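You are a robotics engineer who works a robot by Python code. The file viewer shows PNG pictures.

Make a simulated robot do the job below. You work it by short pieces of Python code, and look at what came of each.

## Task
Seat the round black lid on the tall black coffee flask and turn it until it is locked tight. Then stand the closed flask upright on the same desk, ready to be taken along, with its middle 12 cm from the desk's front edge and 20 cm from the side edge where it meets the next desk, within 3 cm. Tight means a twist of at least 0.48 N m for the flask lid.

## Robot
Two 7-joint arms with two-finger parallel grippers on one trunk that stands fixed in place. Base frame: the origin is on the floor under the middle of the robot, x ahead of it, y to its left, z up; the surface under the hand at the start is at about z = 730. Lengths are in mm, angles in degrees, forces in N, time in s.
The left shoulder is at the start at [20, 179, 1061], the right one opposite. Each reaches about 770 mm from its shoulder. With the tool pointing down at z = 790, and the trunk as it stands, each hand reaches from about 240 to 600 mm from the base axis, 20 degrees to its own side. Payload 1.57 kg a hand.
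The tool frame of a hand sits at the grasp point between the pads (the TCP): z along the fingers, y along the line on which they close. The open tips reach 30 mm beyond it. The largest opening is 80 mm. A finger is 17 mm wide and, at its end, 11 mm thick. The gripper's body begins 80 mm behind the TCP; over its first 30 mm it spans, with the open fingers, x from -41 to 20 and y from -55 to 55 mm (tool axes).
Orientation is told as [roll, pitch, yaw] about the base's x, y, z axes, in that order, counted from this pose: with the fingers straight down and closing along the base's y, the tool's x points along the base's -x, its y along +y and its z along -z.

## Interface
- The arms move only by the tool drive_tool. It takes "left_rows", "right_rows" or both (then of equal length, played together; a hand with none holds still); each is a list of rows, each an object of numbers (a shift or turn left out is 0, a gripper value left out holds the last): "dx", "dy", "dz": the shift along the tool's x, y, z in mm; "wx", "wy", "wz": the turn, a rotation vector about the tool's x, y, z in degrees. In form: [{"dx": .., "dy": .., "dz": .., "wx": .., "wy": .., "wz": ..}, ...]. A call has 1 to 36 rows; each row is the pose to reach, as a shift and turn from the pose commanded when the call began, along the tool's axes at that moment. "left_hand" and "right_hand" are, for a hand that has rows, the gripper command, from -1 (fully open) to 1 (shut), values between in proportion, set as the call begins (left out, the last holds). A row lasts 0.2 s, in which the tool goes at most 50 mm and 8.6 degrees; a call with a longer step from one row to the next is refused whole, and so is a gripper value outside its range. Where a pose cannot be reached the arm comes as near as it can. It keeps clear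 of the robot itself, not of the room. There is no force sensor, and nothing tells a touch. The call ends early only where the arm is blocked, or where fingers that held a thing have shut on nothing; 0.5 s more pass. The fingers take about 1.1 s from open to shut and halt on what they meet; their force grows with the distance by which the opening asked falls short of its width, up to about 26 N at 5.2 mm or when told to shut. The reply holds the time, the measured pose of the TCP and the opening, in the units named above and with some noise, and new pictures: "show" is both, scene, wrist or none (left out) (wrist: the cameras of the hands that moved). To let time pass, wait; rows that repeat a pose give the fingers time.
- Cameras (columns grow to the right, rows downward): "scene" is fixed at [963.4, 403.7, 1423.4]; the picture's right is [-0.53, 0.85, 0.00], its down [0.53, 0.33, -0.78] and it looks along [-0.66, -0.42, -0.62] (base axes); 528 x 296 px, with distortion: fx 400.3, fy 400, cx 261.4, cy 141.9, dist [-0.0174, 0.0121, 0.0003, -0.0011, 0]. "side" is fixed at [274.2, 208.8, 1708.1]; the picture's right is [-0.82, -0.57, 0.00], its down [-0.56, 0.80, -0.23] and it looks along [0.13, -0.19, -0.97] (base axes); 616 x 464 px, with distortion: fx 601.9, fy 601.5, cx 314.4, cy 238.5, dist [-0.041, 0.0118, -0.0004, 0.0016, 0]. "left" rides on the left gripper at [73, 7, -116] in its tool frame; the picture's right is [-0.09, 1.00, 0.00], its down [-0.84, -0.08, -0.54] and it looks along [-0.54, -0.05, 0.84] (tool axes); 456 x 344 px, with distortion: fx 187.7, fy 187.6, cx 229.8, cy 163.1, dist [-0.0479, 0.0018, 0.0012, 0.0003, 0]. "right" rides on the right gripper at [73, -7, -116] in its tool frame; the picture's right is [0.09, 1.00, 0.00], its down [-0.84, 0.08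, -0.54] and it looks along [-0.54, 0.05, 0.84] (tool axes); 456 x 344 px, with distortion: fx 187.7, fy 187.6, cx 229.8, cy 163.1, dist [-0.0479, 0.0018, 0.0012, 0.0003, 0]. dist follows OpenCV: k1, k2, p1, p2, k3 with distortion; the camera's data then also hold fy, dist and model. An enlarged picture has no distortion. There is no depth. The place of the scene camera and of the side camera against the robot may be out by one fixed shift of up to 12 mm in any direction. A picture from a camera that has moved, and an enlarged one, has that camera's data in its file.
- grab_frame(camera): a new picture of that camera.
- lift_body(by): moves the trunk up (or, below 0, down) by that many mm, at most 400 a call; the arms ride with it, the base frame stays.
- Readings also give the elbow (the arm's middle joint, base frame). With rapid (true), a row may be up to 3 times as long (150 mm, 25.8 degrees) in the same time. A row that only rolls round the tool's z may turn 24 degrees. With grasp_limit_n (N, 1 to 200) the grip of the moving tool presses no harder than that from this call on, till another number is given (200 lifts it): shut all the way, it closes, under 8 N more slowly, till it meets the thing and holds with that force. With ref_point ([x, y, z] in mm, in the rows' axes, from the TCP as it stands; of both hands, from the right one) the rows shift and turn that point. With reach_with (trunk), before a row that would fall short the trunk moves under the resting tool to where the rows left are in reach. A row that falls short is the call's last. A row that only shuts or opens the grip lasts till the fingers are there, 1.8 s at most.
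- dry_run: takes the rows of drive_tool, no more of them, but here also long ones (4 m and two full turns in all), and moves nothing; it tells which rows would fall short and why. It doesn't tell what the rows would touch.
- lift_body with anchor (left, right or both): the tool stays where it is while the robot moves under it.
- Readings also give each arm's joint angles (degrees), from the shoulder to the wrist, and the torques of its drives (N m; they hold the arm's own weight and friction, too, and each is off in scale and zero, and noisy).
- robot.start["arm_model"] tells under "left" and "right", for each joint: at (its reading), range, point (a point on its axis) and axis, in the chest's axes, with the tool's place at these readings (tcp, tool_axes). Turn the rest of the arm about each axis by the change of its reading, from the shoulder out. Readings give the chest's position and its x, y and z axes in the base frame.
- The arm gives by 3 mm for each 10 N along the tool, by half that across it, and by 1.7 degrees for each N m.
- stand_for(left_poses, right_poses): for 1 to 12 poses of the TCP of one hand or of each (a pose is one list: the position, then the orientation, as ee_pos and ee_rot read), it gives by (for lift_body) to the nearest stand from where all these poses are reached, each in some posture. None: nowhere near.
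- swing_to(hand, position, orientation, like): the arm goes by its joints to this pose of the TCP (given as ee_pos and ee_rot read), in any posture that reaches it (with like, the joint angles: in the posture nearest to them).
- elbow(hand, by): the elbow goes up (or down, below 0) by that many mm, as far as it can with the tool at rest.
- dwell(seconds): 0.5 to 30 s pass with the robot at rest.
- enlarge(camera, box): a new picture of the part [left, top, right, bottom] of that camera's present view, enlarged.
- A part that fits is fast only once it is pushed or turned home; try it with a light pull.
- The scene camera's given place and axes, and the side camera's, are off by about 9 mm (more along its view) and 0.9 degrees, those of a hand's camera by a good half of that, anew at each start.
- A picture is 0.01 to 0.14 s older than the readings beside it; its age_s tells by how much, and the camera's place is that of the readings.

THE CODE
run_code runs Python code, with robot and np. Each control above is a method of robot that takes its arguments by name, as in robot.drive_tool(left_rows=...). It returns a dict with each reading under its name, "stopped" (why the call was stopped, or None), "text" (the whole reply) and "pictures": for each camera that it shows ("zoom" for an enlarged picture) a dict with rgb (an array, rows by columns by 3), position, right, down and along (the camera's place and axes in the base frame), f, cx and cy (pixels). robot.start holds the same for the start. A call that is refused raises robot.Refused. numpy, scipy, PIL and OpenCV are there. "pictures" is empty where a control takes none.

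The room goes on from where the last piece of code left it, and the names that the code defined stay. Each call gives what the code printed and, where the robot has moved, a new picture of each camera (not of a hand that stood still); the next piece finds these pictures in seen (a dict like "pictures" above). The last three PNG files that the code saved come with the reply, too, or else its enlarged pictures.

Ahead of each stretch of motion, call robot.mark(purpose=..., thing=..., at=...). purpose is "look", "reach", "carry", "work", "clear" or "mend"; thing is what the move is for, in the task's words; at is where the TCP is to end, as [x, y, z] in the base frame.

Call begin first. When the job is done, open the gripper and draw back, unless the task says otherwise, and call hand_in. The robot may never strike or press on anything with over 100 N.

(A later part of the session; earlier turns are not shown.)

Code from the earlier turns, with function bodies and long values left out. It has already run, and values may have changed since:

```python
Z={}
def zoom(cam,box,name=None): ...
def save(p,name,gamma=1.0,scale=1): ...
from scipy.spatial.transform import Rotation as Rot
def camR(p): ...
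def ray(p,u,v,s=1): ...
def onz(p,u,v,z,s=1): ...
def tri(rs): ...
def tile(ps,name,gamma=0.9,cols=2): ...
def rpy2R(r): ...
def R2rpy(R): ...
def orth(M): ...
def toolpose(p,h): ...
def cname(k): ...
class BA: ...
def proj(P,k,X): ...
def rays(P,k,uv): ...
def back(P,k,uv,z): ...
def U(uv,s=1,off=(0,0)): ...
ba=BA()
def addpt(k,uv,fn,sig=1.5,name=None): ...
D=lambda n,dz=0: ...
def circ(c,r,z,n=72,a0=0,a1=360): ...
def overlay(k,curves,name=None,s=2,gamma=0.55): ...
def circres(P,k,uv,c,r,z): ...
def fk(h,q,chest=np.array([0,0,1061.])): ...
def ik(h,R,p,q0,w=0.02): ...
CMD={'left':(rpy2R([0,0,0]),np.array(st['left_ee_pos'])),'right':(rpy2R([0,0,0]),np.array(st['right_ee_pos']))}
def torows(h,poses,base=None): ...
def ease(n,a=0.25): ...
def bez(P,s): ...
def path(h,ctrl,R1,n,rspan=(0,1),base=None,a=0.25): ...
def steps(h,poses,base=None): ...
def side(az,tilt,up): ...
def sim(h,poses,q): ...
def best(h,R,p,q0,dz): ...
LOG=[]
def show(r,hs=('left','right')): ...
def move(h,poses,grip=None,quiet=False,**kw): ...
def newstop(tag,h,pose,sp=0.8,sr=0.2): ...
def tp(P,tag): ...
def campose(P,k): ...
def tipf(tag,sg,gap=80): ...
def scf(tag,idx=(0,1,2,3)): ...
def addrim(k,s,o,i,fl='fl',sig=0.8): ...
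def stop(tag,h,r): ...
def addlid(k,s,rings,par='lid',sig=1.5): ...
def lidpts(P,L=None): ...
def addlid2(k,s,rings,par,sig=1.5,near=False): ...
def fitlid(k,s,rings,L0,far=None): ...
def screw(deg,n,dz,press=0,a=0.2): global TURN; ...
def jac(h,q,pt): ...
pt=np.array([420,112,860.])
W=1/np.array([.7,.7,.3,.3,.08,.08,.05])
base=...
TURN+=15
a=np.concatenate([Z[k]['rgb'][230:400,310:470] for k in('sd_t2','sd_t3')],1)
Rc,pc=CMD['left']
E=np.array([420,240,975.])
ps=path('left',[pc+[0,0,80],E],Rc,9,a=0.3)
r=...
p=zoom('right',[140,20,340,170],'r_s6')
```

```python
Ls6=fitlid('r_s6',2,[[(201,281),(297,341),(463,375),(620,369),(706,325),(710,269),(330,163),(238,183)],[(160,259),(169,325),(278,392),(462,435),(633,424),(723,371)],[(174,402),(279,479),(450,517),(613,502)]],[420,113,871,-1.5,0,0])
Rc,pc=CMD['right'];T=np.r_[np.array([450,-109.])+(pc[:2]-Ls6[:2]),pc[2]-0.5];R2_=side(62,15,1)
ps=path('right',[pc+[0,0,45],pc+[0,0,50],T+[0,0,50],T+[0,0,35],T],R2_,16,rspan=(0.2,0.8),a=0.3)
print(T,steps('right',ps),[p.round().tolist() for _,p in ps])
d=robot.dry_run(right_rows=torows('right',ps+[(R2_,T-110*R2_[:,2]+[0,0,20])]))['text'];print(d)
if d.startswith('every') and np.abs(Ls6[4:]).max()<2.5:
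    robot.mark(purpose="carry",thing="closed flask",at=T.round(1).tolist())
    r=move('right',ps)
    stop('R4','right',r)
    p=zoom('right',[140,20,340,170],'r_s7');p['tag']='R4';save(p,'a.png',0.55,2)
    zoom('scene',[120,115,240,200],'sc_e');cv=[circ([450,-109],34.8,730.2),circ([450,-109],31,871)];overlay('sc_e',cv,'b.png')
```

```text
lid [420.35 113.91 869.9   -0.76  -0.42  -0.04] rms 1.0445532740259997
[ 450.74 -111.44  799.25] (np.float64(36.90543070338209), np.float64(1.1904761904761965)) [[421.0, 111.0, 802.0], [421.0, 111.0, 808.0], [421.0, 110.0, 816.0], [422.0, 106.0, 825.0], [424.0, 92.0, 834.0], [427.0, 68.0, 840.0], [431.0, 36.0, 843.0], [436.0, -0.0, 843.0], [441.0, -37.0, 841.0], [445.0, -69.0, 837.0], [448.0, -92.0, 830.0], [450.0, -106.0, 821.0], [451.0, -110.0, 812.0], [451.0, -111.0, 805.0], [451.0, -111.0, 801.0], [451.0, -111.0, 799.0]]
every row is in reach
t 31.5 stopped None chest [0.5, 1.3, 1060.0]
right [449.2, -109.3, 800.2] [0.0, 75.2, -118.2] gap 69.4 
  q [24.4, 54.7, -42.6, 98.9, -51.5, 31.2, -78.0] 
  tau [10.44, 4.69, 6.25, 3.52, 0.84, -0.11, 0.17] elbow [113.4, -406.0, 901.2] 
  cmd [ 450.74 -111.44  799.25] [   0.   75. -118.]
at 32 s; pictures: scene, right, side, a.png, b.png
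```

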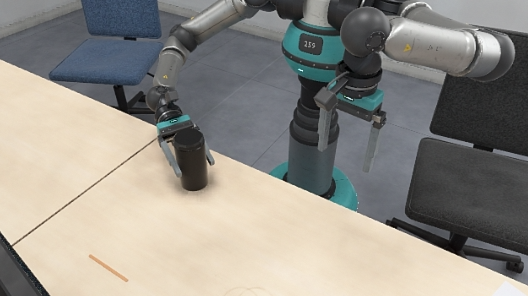

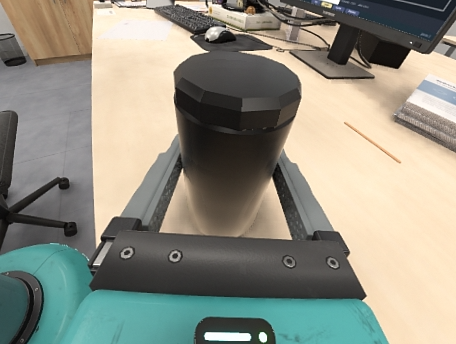

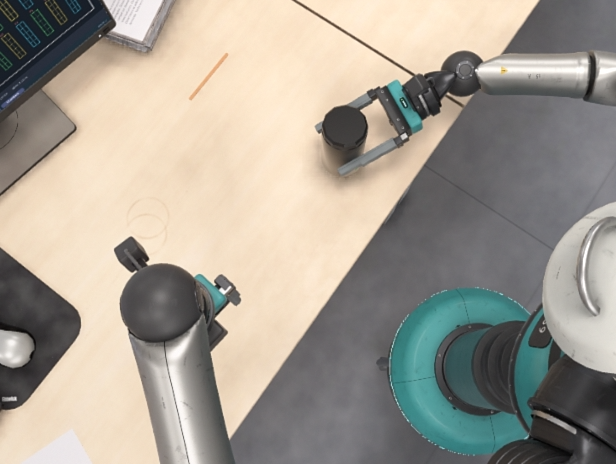

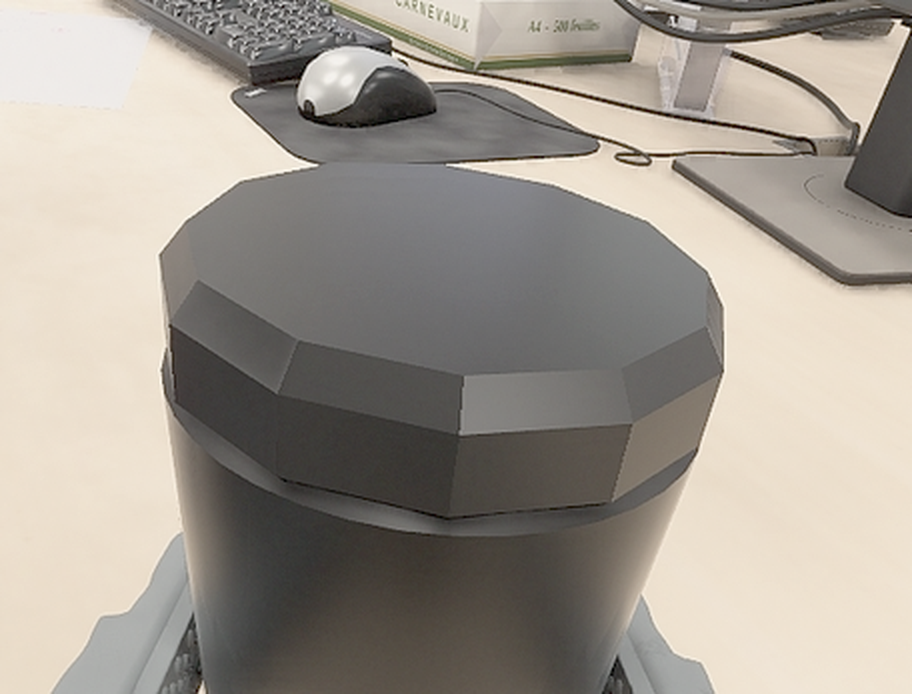

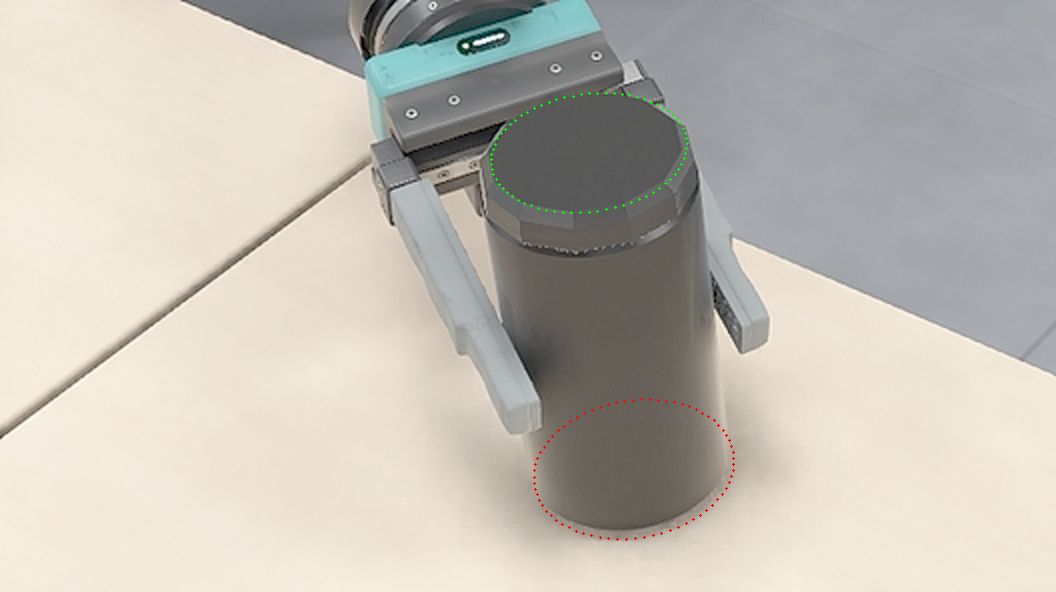

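```python
Rc,pc=CMD['right'];E=pc-125*Rc[:,2]+[0,0,25]
ps=path('right',[pc-85*Rc[:,2],E],Rc,8,a=0.3)
print(robot.dry_run(right_rows=torows('right',ps))['text'])
robot.mark(purpose="clear",thing="closed flask",at=E.round(1).tolist())
r=move('right',[CMD['right']],grip=-1)
if r['right_finger_gap']>77:
    r=move('right',ps)
stop('R5','right',r)
cv=[circ([450,-109],34.8,730.2),circ([450,-109],31,871)]
zoom('right',[150,50,320,200],'r_e')['tag']='R5';overlay('r_e',cv,'a.png')
zoom('scene',[120,115,240,200],'sc_e');overlay('sc_e',cv,'b.png')
zoom('side',[300,60,490,203],'sd_e');overlay('sd_e',cv,'c.png',1.5);
```

```text
every row is in reach
t 32.1 stopped None chest [0.4, 1.4, 1060.0]
right [450.0, -110.2, 800.3] [0.0, 75.1, -118.2] gap 79.8 
  q [24.2, 54.5, -42.5, 98.7, -51.4, 31.3, -78.3] 
  tau [9.52, 5.72, 4.65, 2.68, 0.4, -0.08, 0.3] elbow [114.3, -403.3, 900.9] 
  cmd [ 450.74 -111.44  799.25] [   0.   75. -118.]
t 34.0 stopped None chest [0.3, 1.4, 1059.7]
right [390.8, -216.7, 856.6] [-0.1, 75.0, -118.3] gap 79.8 
  q [-1.5, 77.3, -18.0, 106.4, -24.2, 39.8, -94.9] 
  tau [7.16, 8.93, 5.17, 0.93, 0.62, 0.31, 0.22] elbow [44.5, -464.1, 984.0] 
  cmd [ 394.05 -218.04  856.6 ] [   0.   75. -118.]
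at 34 s; pictures: scene, right, side, a.png, b.png, c.png
```

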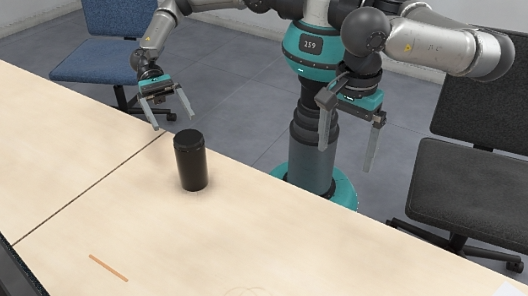

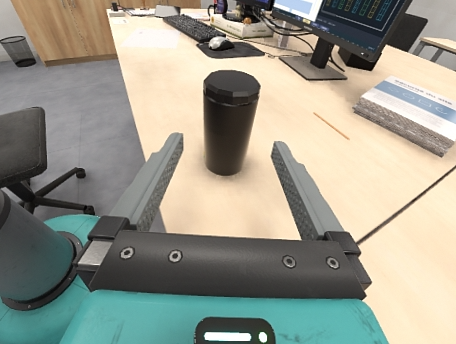

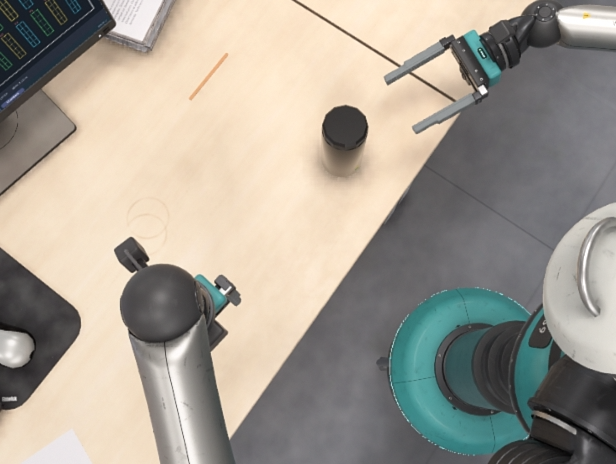

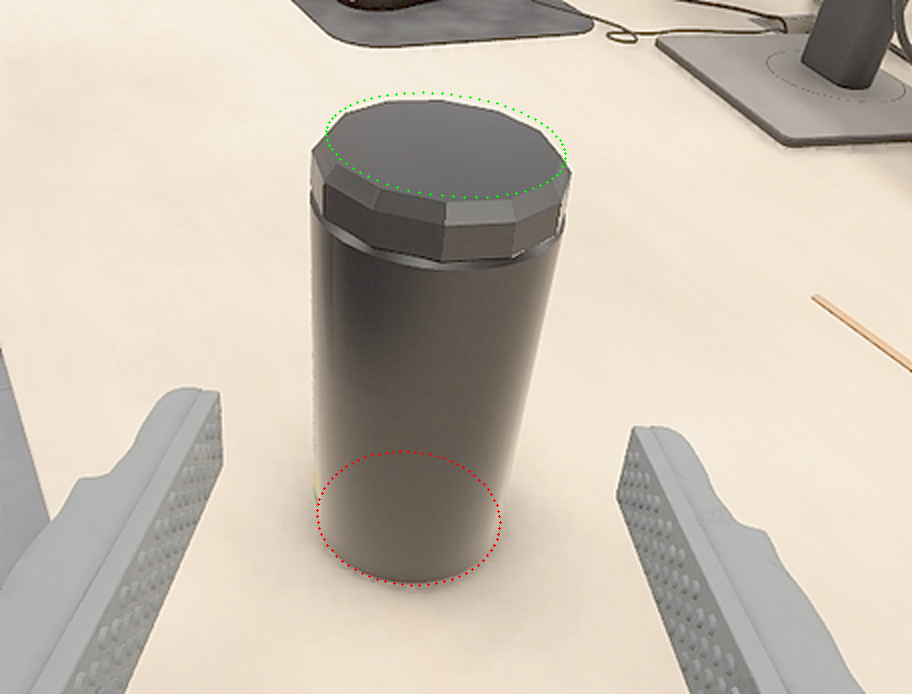

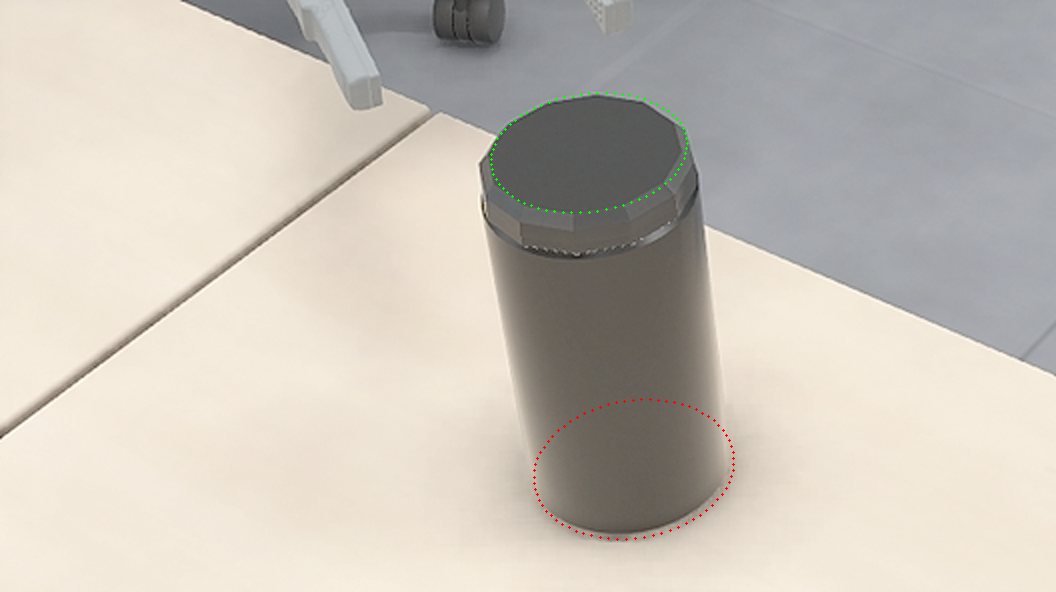

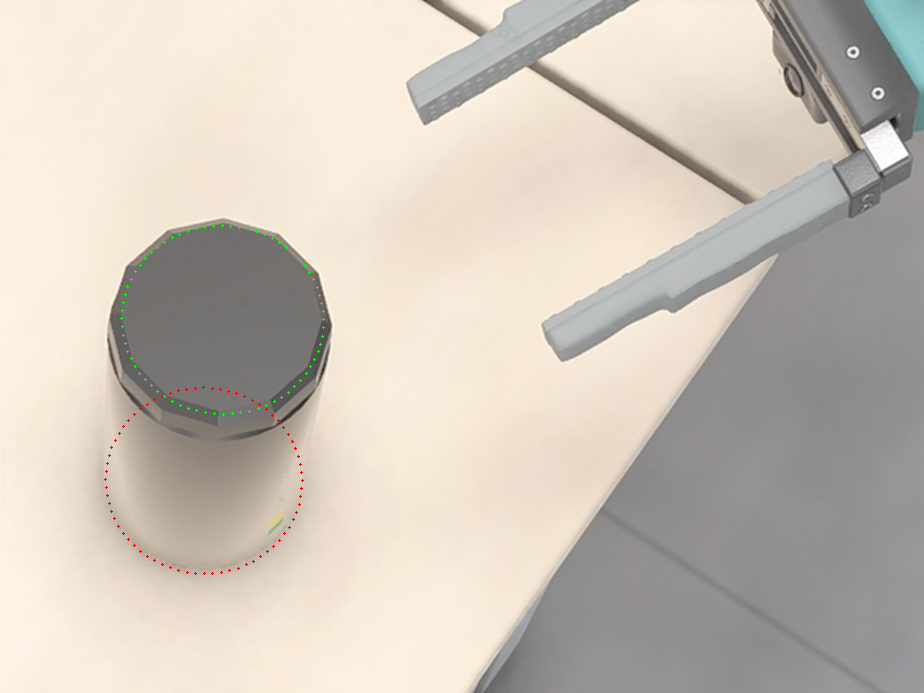

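Request:
hand_in()

```text
Handed in.
```

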